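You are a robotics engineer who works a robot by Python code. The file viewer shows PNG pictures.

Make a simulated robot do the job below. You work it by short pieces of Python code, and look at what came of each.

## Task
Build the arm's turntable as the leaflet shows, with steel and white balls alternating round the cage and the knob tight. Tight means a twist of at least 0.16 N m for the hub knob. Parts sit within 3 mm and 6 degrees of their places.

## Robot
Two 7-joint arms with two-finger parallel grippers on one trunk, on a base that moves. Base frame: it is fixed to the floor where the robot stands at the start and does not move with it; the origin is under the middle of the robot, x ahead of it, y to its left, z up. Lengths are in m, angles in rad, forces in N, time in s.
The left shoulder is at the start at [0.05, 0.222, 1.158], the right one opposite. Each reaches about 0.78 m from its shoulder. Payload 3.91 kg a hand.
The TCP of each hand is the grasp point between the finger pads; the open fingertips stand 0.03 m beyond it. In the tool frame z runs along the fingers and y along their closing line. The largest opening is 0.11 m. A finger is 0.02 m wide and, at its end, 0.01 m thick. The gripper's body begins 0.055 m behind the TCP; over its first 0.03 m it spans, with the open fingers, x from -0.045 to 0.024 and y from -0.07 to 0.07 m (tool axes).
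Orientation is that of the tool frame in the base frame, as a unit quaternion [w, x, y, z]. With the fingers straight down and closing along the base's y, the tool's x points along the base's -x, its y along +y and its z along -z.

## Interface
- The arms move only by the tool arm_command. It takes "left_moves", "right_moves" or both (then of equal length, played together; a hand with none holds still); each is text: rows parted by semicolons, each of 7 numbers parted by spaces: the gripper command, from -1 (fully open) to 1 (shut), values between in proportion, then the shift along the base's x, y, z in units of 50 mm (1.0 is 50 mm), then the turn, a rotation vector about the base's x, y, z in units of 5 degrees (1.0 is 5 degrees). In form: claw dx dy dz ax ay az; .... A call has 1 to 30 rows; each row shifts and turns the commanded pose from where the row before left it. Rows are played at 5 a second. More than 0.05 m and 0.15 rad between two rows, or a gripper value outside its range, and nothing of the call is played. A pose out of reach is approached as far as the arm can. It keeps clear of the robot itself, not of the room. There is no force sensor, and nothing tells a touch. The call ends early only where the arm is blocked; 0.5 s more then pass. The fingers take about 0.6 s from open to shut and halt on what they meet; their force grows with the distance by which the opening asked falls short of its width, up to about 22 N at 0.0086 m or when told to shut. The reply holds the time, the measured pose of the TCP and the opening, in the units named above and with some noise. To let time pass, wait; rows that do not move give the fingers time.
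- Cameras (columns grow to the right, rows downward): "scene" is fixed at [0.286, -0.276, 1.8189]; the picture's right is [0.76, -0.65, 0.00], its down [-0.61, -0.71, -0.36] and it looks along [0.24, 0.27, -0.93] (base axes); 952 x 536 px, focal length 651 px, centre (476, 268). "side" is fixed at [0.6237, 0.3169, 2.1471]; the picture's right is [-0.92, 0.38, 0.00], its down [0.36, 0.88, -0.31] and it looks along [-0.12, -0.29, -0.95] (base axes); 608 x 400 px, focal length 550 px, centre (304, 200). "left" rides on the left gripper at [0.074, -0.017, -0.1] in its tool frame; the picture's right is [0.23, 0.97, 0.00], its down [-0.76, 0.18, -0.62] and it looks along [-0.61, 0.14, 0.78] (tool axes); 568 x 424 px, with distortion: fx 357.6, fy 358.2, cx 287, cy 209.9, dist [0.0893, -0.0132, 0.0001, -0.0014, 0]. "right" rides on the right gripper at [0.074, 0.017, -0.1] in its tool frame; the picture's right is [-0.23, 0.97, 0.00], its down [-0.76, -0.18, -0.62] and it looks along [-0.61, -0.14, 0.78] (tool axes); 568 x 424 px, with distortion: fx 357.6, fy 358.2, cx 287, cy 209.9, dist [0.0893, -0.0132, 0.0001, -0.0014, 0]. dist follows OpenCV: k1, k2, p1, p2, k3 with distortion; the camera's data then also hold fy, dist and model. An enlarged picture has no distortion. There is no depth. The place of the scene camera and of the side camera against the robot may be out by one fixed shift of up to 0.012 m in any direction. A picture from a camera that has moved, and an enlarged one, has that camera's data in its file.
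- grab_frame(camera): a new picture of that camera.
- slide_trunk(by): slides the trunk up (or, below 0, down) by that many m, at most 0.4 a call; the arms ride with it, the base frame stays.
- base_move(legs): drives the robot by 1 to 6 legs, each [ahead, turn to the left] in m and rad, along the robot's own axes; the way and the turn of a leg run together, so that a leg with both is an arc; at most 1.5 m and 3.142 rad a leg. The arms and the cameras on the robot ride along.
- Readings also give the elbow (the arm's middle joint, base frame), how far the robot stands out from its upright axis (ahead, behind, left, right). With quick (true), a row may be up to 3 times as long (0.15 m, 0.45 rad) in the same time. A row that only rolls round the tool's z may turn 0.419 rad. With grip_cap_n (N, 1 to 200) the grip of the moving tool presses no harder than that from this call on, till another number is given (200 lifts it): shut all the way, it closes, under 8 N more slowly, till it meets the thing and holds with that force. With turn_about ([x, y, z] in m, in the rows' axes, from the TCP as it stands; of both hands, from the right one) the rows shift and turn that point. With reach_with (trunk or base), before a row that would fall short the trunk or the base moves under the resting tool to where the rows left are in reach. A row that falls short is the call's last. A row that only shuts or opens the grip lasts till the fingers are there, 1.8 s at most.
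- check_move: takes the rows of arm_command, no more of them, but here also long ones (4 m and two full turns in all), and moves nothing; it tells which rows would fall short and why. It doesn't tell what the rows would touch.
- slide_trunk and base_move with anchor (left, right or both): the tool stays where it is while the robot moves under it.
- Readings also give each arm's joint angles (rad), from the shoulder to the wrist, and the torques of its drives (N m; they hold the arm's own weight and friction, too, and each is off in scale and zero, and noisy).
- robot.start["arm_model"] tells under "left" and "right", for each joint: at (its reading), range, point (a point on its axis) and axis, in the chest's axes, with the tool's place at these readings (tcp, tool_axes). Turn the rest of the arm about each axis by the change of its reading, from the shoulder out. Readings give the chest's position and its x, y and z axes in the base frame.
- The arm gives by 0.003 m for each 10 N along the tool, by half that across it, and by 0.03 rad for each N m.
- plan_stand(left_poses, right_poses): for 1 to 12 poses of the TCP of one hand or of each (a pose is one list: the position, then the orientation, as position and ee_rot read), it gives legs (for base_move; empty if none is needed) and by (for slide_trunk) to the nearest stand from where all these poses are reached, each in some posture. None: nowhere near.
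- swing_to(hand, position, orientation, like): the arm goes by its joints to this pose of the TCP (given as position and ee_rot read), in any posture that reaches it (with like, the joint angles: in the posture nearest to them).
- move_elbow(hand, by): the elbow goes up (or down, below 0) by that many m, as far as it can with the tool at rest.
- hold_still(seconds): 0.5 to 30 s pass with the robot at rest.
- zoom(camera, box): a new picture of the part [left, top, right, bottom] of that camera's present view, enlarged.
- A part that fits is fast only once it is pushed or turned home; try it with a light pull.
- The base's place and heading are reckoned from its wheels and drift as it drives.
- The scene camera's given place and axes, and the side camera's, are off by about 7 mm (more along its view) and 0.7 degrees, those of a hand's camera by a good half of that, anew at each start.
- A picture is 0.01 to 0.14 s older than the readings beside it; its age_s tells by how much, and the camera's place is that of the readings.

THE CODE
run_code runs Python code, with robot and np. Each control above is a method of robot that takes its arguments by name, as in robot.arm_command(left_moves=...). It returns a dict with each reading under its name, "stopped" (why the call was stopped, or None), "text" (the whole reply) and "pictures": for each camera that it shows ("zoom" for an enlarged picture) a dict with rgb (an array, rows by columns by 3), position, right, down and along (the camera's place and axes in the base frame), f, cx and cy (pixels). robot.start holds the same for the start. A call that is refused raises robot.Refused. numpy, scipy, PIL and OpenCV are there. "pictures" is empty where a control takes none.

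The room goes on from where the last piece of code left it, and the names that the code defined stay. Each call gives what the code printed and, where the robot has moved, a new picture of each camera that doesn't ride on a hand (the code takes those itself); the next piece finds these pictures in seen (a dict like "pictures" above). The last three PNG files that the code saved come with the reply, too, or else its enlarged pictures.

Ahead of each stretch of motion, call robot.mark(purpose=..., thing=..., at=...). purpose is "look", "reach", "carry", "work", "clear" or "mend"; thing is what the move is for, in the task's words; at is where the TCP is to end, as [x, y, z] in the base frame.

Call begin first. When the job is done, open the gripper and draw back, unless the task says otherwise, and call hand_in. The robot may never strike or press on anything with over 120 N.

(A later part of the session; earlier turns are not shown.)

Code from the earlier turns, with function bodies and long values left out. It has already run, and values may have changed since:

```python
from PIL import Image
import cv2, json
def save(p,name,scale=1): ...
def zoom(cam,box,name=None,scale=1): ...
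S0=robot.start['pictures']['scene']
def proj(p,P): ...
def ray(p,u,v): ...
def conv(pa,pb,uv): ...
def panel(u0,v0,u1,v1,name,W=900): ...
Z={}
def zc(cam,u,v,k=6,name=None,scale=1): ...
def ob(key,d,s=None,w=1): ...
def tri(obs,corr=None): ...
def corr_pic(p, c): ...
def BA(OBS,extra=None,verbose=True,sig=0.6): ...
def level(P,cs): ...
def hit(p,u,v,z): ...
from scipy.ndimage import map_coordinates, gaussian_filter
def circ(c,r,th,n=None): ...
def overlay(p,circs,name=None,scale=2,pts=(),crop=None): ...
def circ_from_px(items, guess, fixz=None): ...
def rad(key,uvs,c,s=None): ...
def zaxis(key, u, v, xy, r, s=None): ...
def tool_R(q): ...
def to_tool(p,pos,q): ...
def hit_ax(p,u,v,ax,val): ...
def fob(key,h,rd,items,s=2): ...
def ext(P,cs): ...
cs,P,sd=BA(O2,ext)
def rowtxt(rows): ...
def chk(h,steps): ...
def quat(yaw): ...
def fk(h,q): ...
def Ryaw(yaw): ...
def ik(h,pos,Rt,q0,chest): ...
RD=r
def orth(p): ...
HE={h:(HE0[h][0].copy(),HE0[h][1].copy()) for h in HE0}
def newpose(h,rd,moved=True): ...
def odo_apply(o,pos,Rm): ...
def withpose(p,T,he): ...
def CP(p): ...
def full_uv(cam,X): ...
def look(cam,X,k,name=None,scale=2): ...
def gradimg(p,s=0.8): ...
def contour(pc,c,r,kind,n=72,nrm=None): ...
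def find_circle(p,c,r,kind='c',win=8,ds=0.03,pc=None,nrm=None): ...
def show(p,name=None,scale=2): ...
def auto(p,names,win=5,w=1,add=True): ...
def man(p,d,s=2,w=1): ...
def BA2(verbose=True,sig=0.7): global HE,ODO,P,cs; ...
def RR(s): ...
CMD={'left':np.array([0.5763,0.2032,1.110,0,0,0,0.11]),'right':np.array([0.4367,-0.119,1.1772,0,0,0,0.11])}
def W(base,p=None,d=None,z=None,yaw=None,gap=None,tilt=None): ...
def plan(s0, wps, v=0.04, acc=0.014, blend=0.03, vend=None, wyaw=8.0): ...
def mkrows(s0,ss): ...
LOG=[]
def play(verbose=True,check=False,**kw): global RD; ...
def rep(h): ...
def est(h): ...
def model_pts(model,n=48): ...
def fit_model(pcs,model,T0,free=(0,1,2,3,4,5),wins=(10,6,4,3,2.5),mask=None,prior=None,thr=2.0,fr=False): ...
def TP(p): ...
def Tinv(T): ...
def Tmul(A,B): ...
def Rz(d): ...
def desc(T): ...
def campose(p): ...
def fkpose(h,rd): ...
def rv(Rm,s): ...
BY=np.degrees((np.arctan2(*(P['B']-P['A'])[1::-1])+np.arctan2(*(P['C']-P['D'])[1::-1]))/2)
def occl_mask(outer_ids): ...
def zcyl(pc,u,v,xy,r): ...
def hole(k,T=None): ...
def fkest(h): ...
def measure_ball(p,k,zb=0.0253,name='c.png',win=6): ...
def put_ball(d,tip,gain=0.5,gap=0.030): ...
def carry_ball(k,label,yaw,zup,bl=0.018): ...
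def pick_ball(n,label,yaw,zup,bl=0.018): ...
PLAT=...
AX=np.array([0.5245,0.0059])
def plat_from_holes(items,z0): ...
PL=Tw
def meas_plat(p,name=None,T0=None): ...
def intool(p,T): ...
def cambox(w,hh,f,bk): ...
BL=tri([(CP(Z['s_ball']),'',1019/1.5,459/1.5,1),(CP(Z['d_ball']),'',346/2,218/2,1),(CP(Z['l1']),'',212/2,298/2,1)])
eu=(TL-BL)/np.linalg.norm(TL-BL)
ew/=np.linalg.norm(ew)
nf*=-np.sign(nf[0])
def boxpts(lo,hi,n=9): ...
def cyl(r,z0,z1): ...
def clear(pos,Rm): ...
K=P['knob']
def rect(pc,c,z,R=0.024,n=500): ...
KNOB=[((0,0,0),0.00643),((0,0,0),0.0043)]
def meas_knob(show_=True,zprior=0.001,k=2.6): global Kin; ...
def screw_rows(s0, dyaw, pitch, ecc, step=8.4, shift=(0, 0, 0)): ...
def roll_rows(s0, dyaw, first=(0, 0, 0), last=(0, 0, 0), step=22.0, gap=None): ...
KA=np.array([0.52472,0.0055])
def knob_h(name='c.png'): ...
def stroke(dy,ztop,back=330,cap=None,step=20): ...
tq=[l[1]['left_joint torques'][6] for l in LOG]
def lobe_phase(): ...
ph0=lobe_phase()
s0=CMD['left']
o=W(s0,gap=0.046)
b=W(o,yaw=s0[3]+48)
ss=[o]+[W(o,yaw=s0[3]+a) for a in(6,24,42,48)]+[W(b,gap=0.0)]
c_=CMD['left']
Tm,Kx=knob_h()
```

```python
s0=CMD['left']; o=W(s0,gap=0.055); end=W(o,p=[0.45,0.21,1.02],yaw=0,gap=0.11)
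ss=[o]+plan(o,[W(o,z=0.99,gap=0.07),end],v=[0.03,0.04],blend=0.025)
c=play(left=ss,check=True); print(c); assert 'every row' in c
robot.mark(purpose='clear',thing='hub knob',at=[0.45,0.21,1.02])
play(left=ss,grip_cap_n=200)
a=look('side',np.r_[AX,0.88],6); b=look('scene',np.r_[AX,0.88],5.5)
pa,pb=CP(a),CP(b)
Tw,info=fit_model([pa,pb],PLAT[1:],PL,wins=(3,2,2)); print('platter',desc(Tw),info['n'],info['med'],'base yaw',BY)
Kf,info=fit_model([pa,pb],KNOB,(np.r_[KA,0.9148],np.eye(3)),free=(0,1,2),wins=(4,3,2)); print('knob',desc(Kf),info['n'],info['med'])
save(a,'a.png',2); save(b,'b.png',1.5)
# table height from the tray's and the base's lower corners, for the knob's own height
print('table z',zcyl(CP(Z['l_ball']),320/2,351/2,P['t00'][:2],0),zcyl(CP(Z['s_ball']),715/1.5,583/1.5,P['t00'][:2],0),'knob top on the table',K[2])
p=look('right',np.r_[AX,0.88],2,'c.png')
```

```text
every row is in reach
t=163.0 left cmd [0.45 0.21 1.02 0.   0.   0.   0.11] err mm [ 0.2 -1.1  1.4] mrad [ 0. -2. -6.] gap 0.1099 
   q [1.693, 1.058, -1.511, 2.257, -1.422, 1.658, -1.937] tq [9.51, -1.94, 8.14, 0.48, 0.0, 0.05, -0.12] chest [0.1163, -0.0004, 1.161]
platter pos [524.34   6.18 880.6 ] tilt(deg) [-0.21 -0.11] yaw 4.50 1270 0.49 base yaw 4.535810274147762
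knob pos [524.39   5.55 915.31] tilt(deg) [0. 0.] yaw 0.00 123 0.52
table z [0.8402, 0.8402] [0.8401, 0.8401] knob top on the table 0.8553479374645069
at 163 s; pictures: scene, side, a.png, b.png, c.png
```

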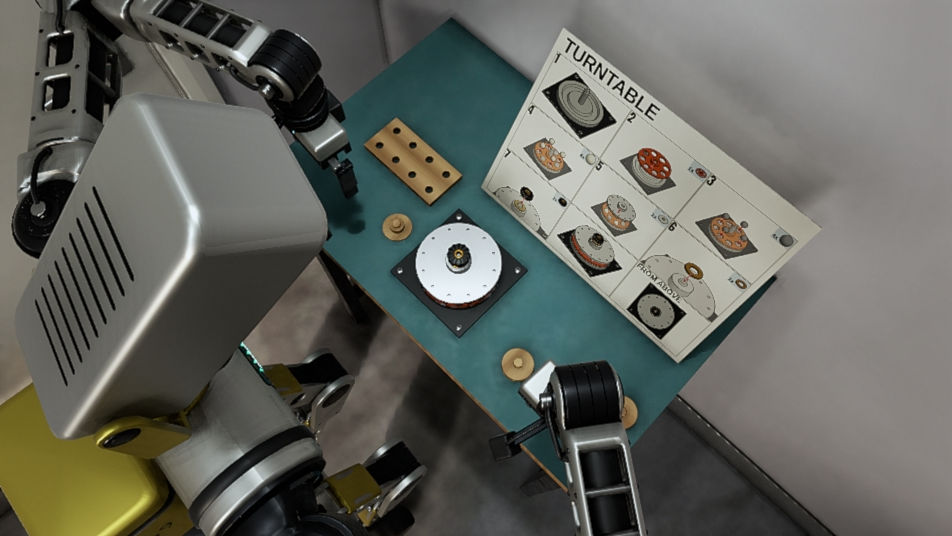

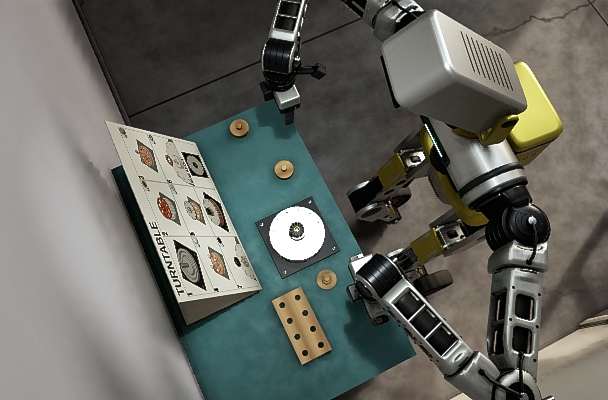

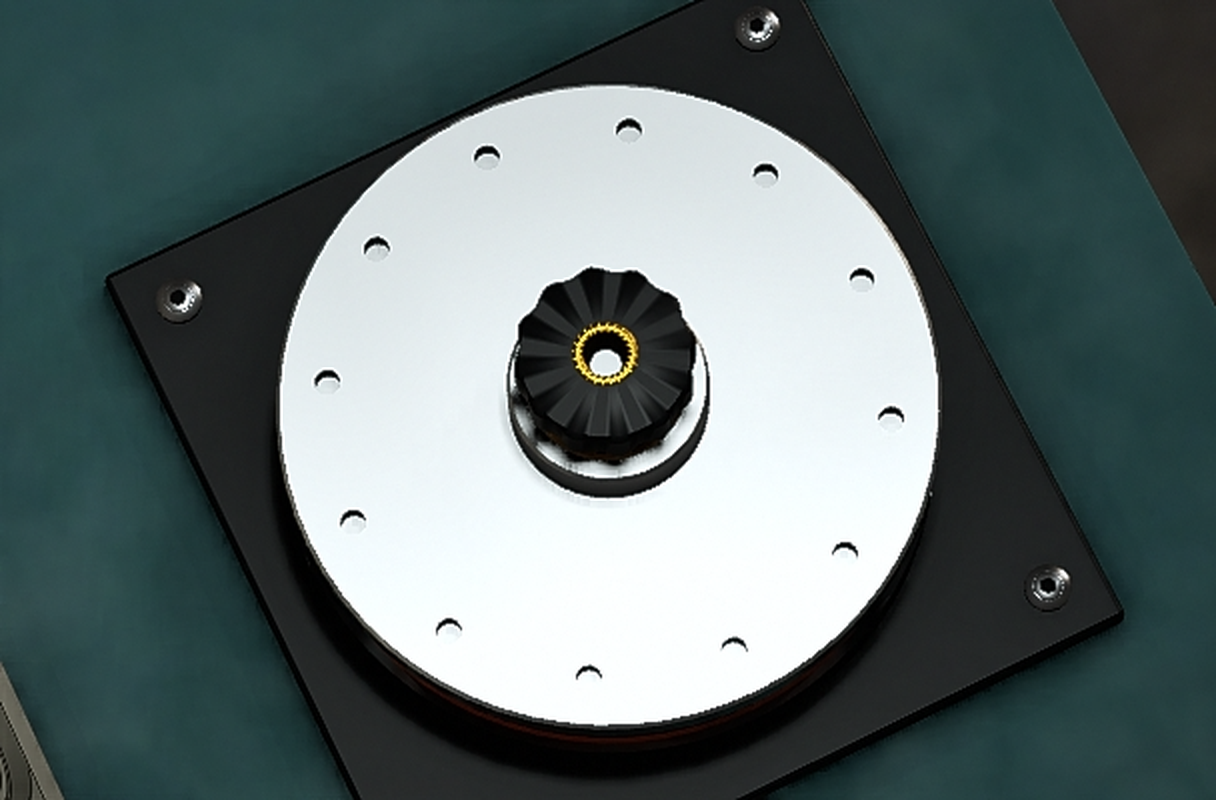

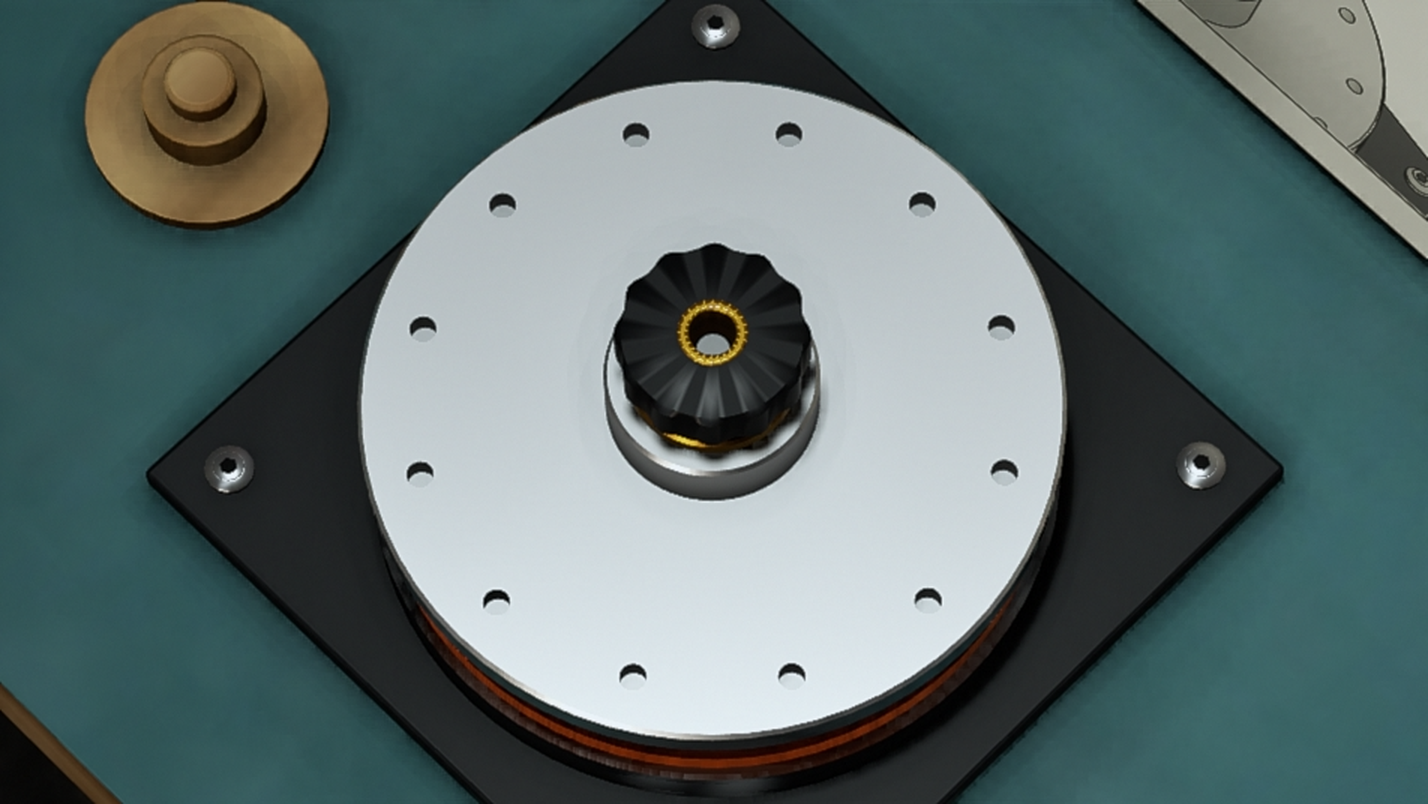

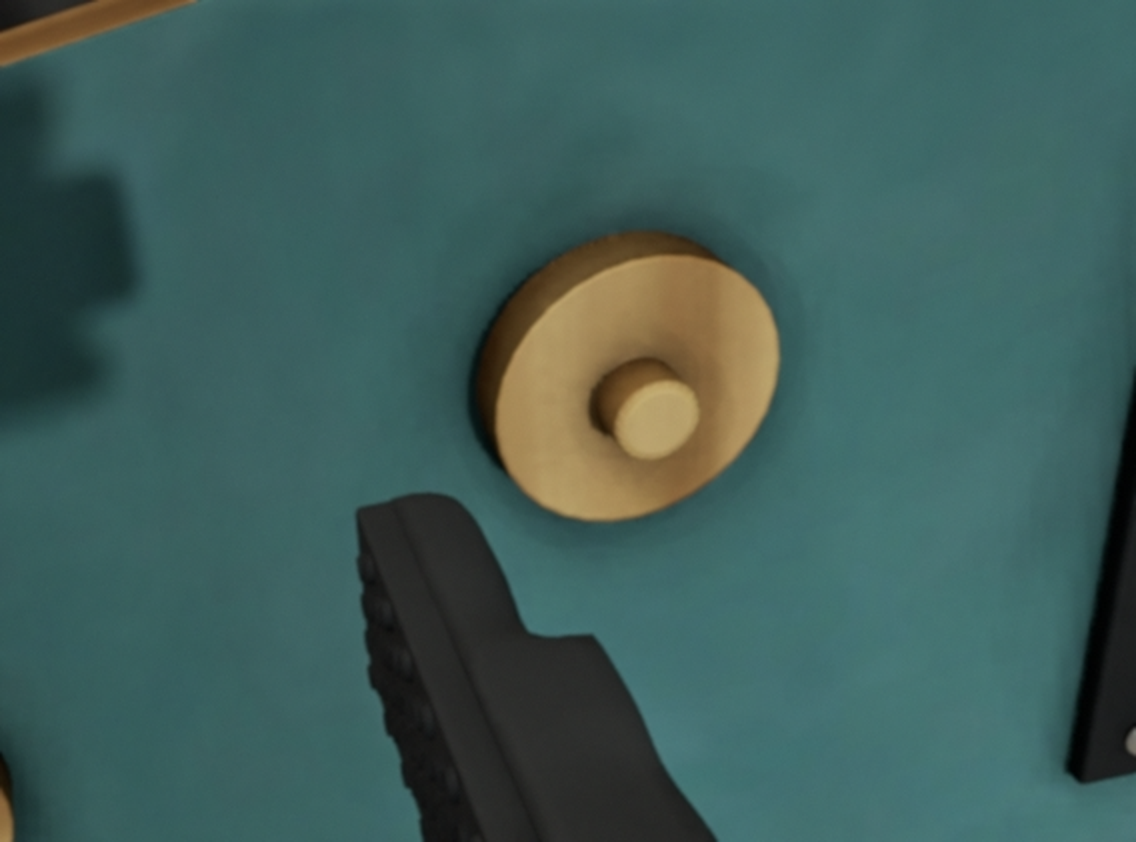

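```python
zs_=np.mean([P[n][2] for n in 'ABCD'])-0.8806
pts=[((-66,-66,zs_*1000),(691,296)),((66,-66,zs_*1000),(993,378)),((66,66,zs_*1000),(1102,157))]
for ang,uv in {0:(1025,183),30:(1031,131),60:(1002,84),90:(945,54),150:(811,71),180:(770,114),210:(764,165),240:(794,212),270:(851,242),300:(921,246),330:(985,225)}.items():
    pts.append(((55.85*np.cos(np.radians(ang)),55.85*np.sin(np.radians(ang)),0),uv))
X=np.array([p_[0] for p_ in pts]); U=np.array([p_[1] for p_ in pts],float)
A=np.c_[X,np.ones(len(X))]; M,*_=np.linalg.lstsq(A,U,rcond=None); print('affine residual px',np.abs(A@M-U).max().round(1))
print('leaflet: knob top above the platter (mm)',round((70-M[3,1])/M[2,1],1),' built:',round((0.9150-0.8806)*1000,1))
print(RD['left_finger_gap'],RD['right_finger_gap'],RD['left_position'],RD['right_position'])
now=robot.grab_frame(camera='scene')['pictures']['scene']['rgb'].astype(float)
Image.fromarray(np.clip(np.abs(now-S0['rgb'])*3,0,255).astype(np.uint8)).save('a.png')
zc('scene',459,296,12,'b.png',1.3);
```

```text
affine residual px 0.7
leaflet: knob top above the platter (mm) 32.8  built: 34.4
0.1099 0.0694 [0.4502, 0.2089, 1.0214] [0.4505, -0.2683, 1.0006]
at 163 s; pictures: a.png, b.png
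```

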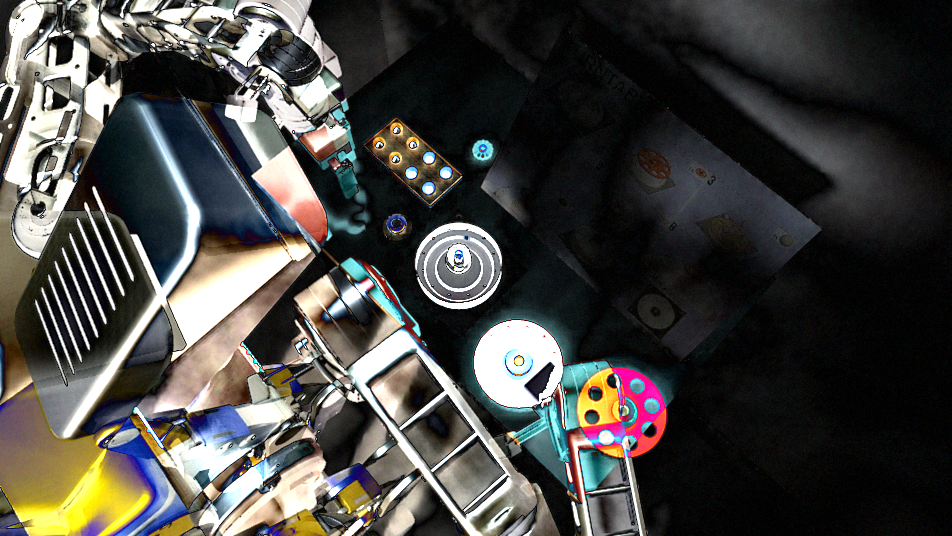

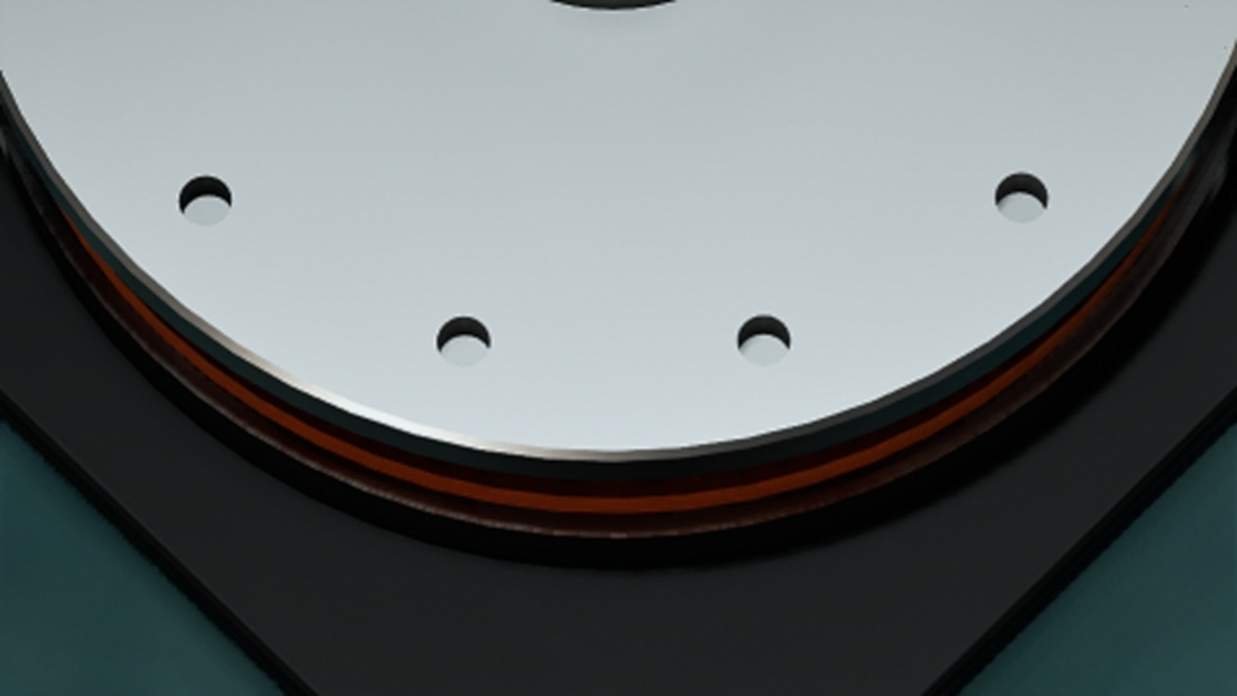

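```python
ex=-ew; 
def leaf_rect(c_uv,k,Wm,n):
    p_=zc('scene',*c_uv,k); pc=CP(p_); d=ray(CP(S0),*c_uv); o=pc['position']; c=o+d*((BL-o)@nf)/(d@nf)
    g=np.linspace(-Wm/2,Wm/2,n); Xg,Yg=np.meshgrid(g,-g); Q=c+Xg.reshape(-1,1)*ex+Yg.reshape(-1,1)*eu; uv=proj(pc,Q)
    return cv2.remap(pc['rgb'],(uv[:,0]-.5).reshape(n,n).astype(np.float32),(uv[:,1]-.5).reshape(n,n).astype(np.float32),cv2.INTER_CUBIC)
im=leaf_rect((589,250),6,0.125,1100); Image.fromarray(im).save('a.png')
im2=leaf_rect((518,207),6,0.11,1000); Image.fromarray(im2).save('b.png')
kz=zc('scene',458,259,16,None); Image.fromarray((np.clip(kz['rgb']/255.,0,1)**0.5*255).astype(np.uint8)).resize((1428,804),Image.BICUBIC).save('c.png')
```

```text
at 163 s; pictures: a.png, b.png, c.png
```

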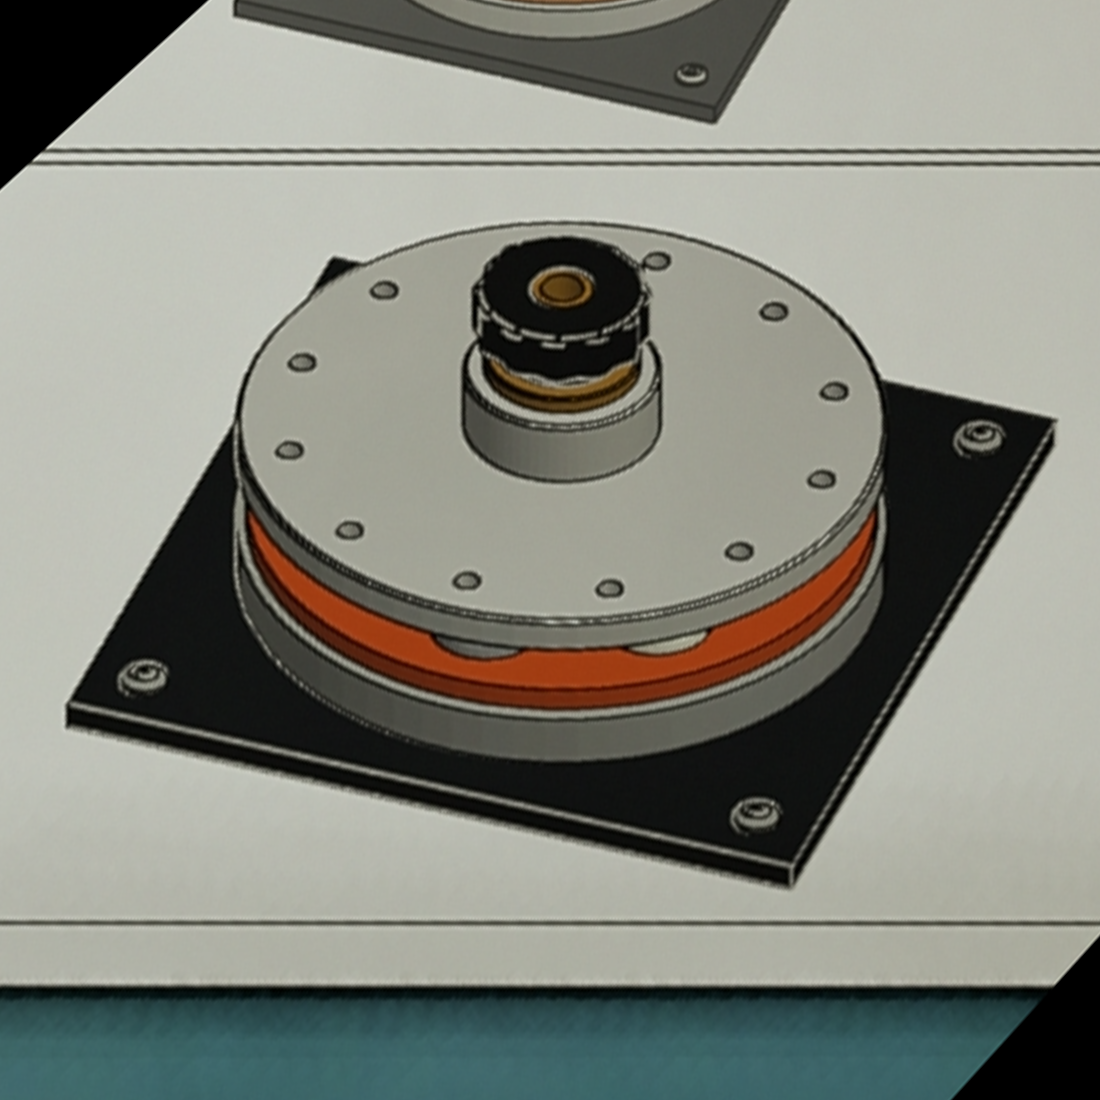

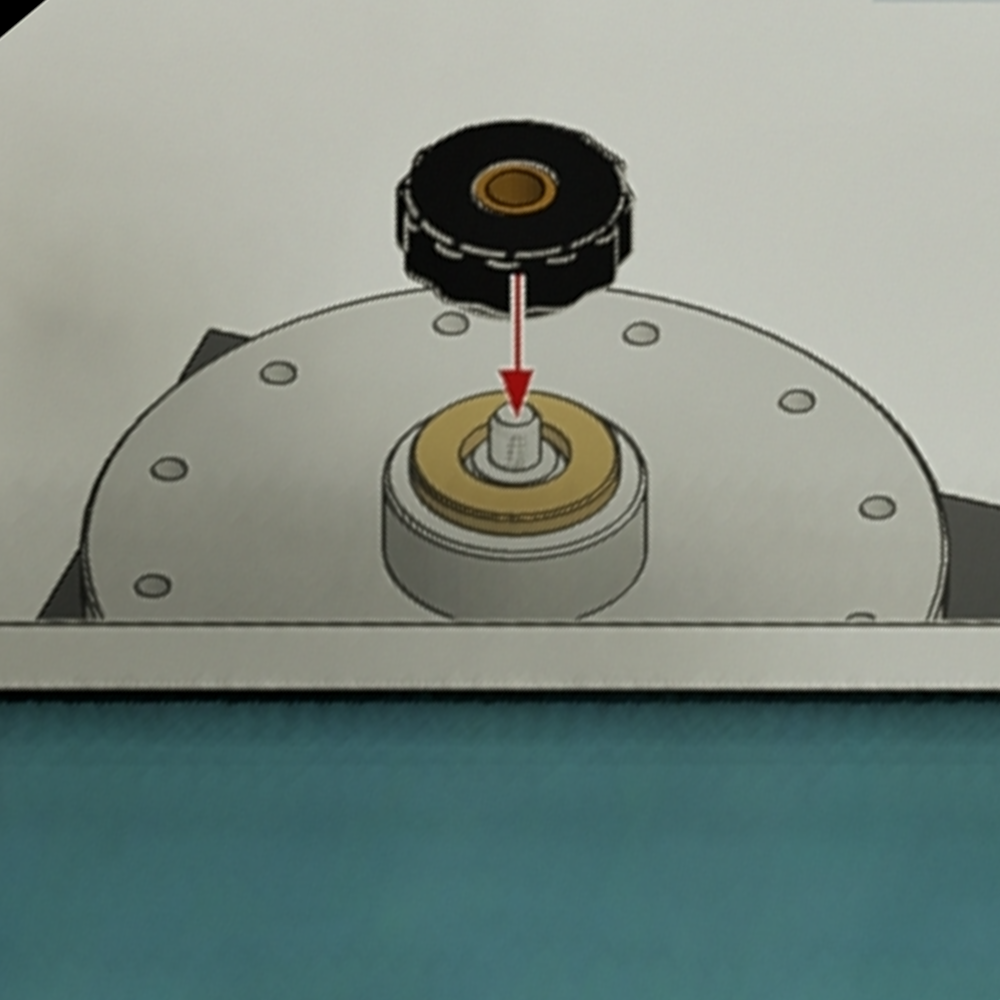

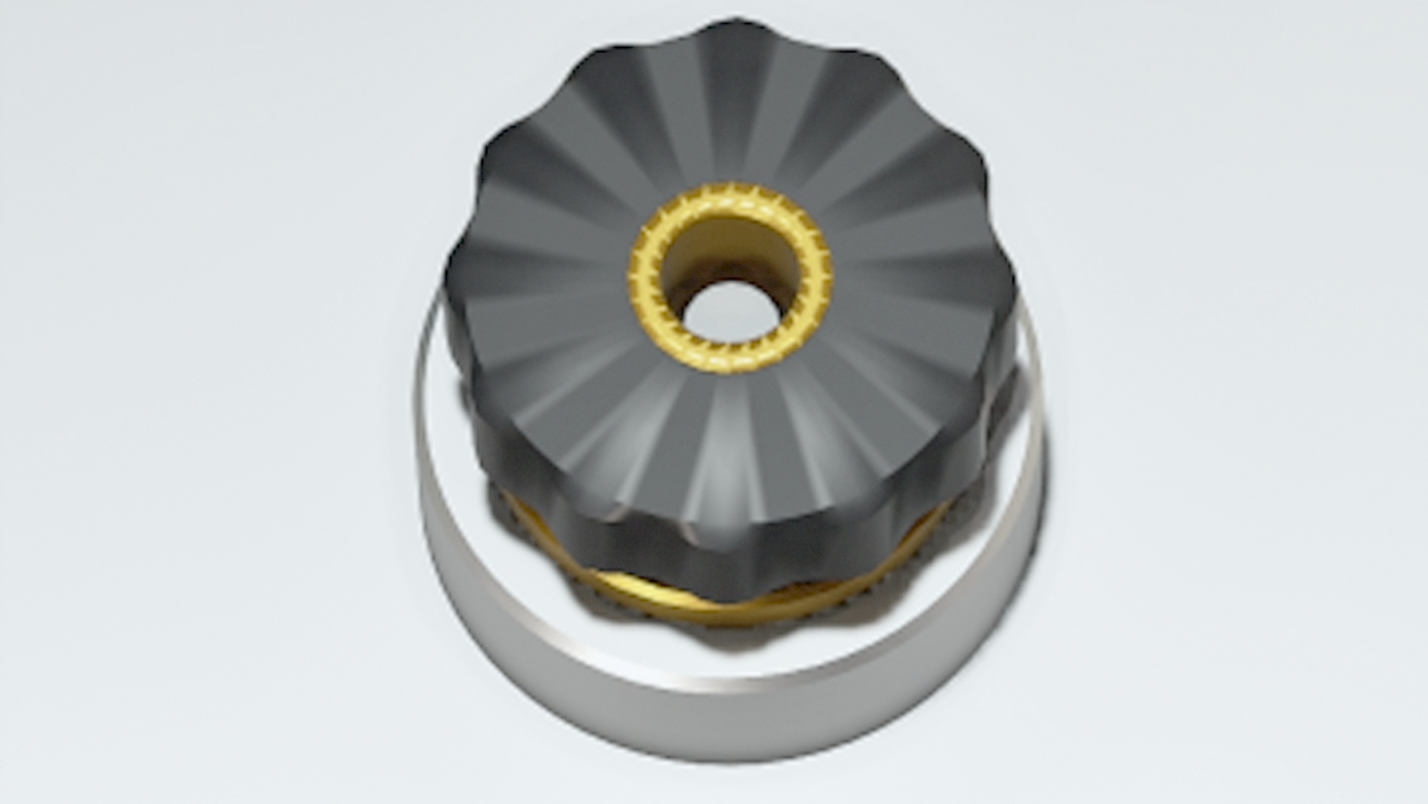

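Request:
hand_in()

```text
Handed in.
```

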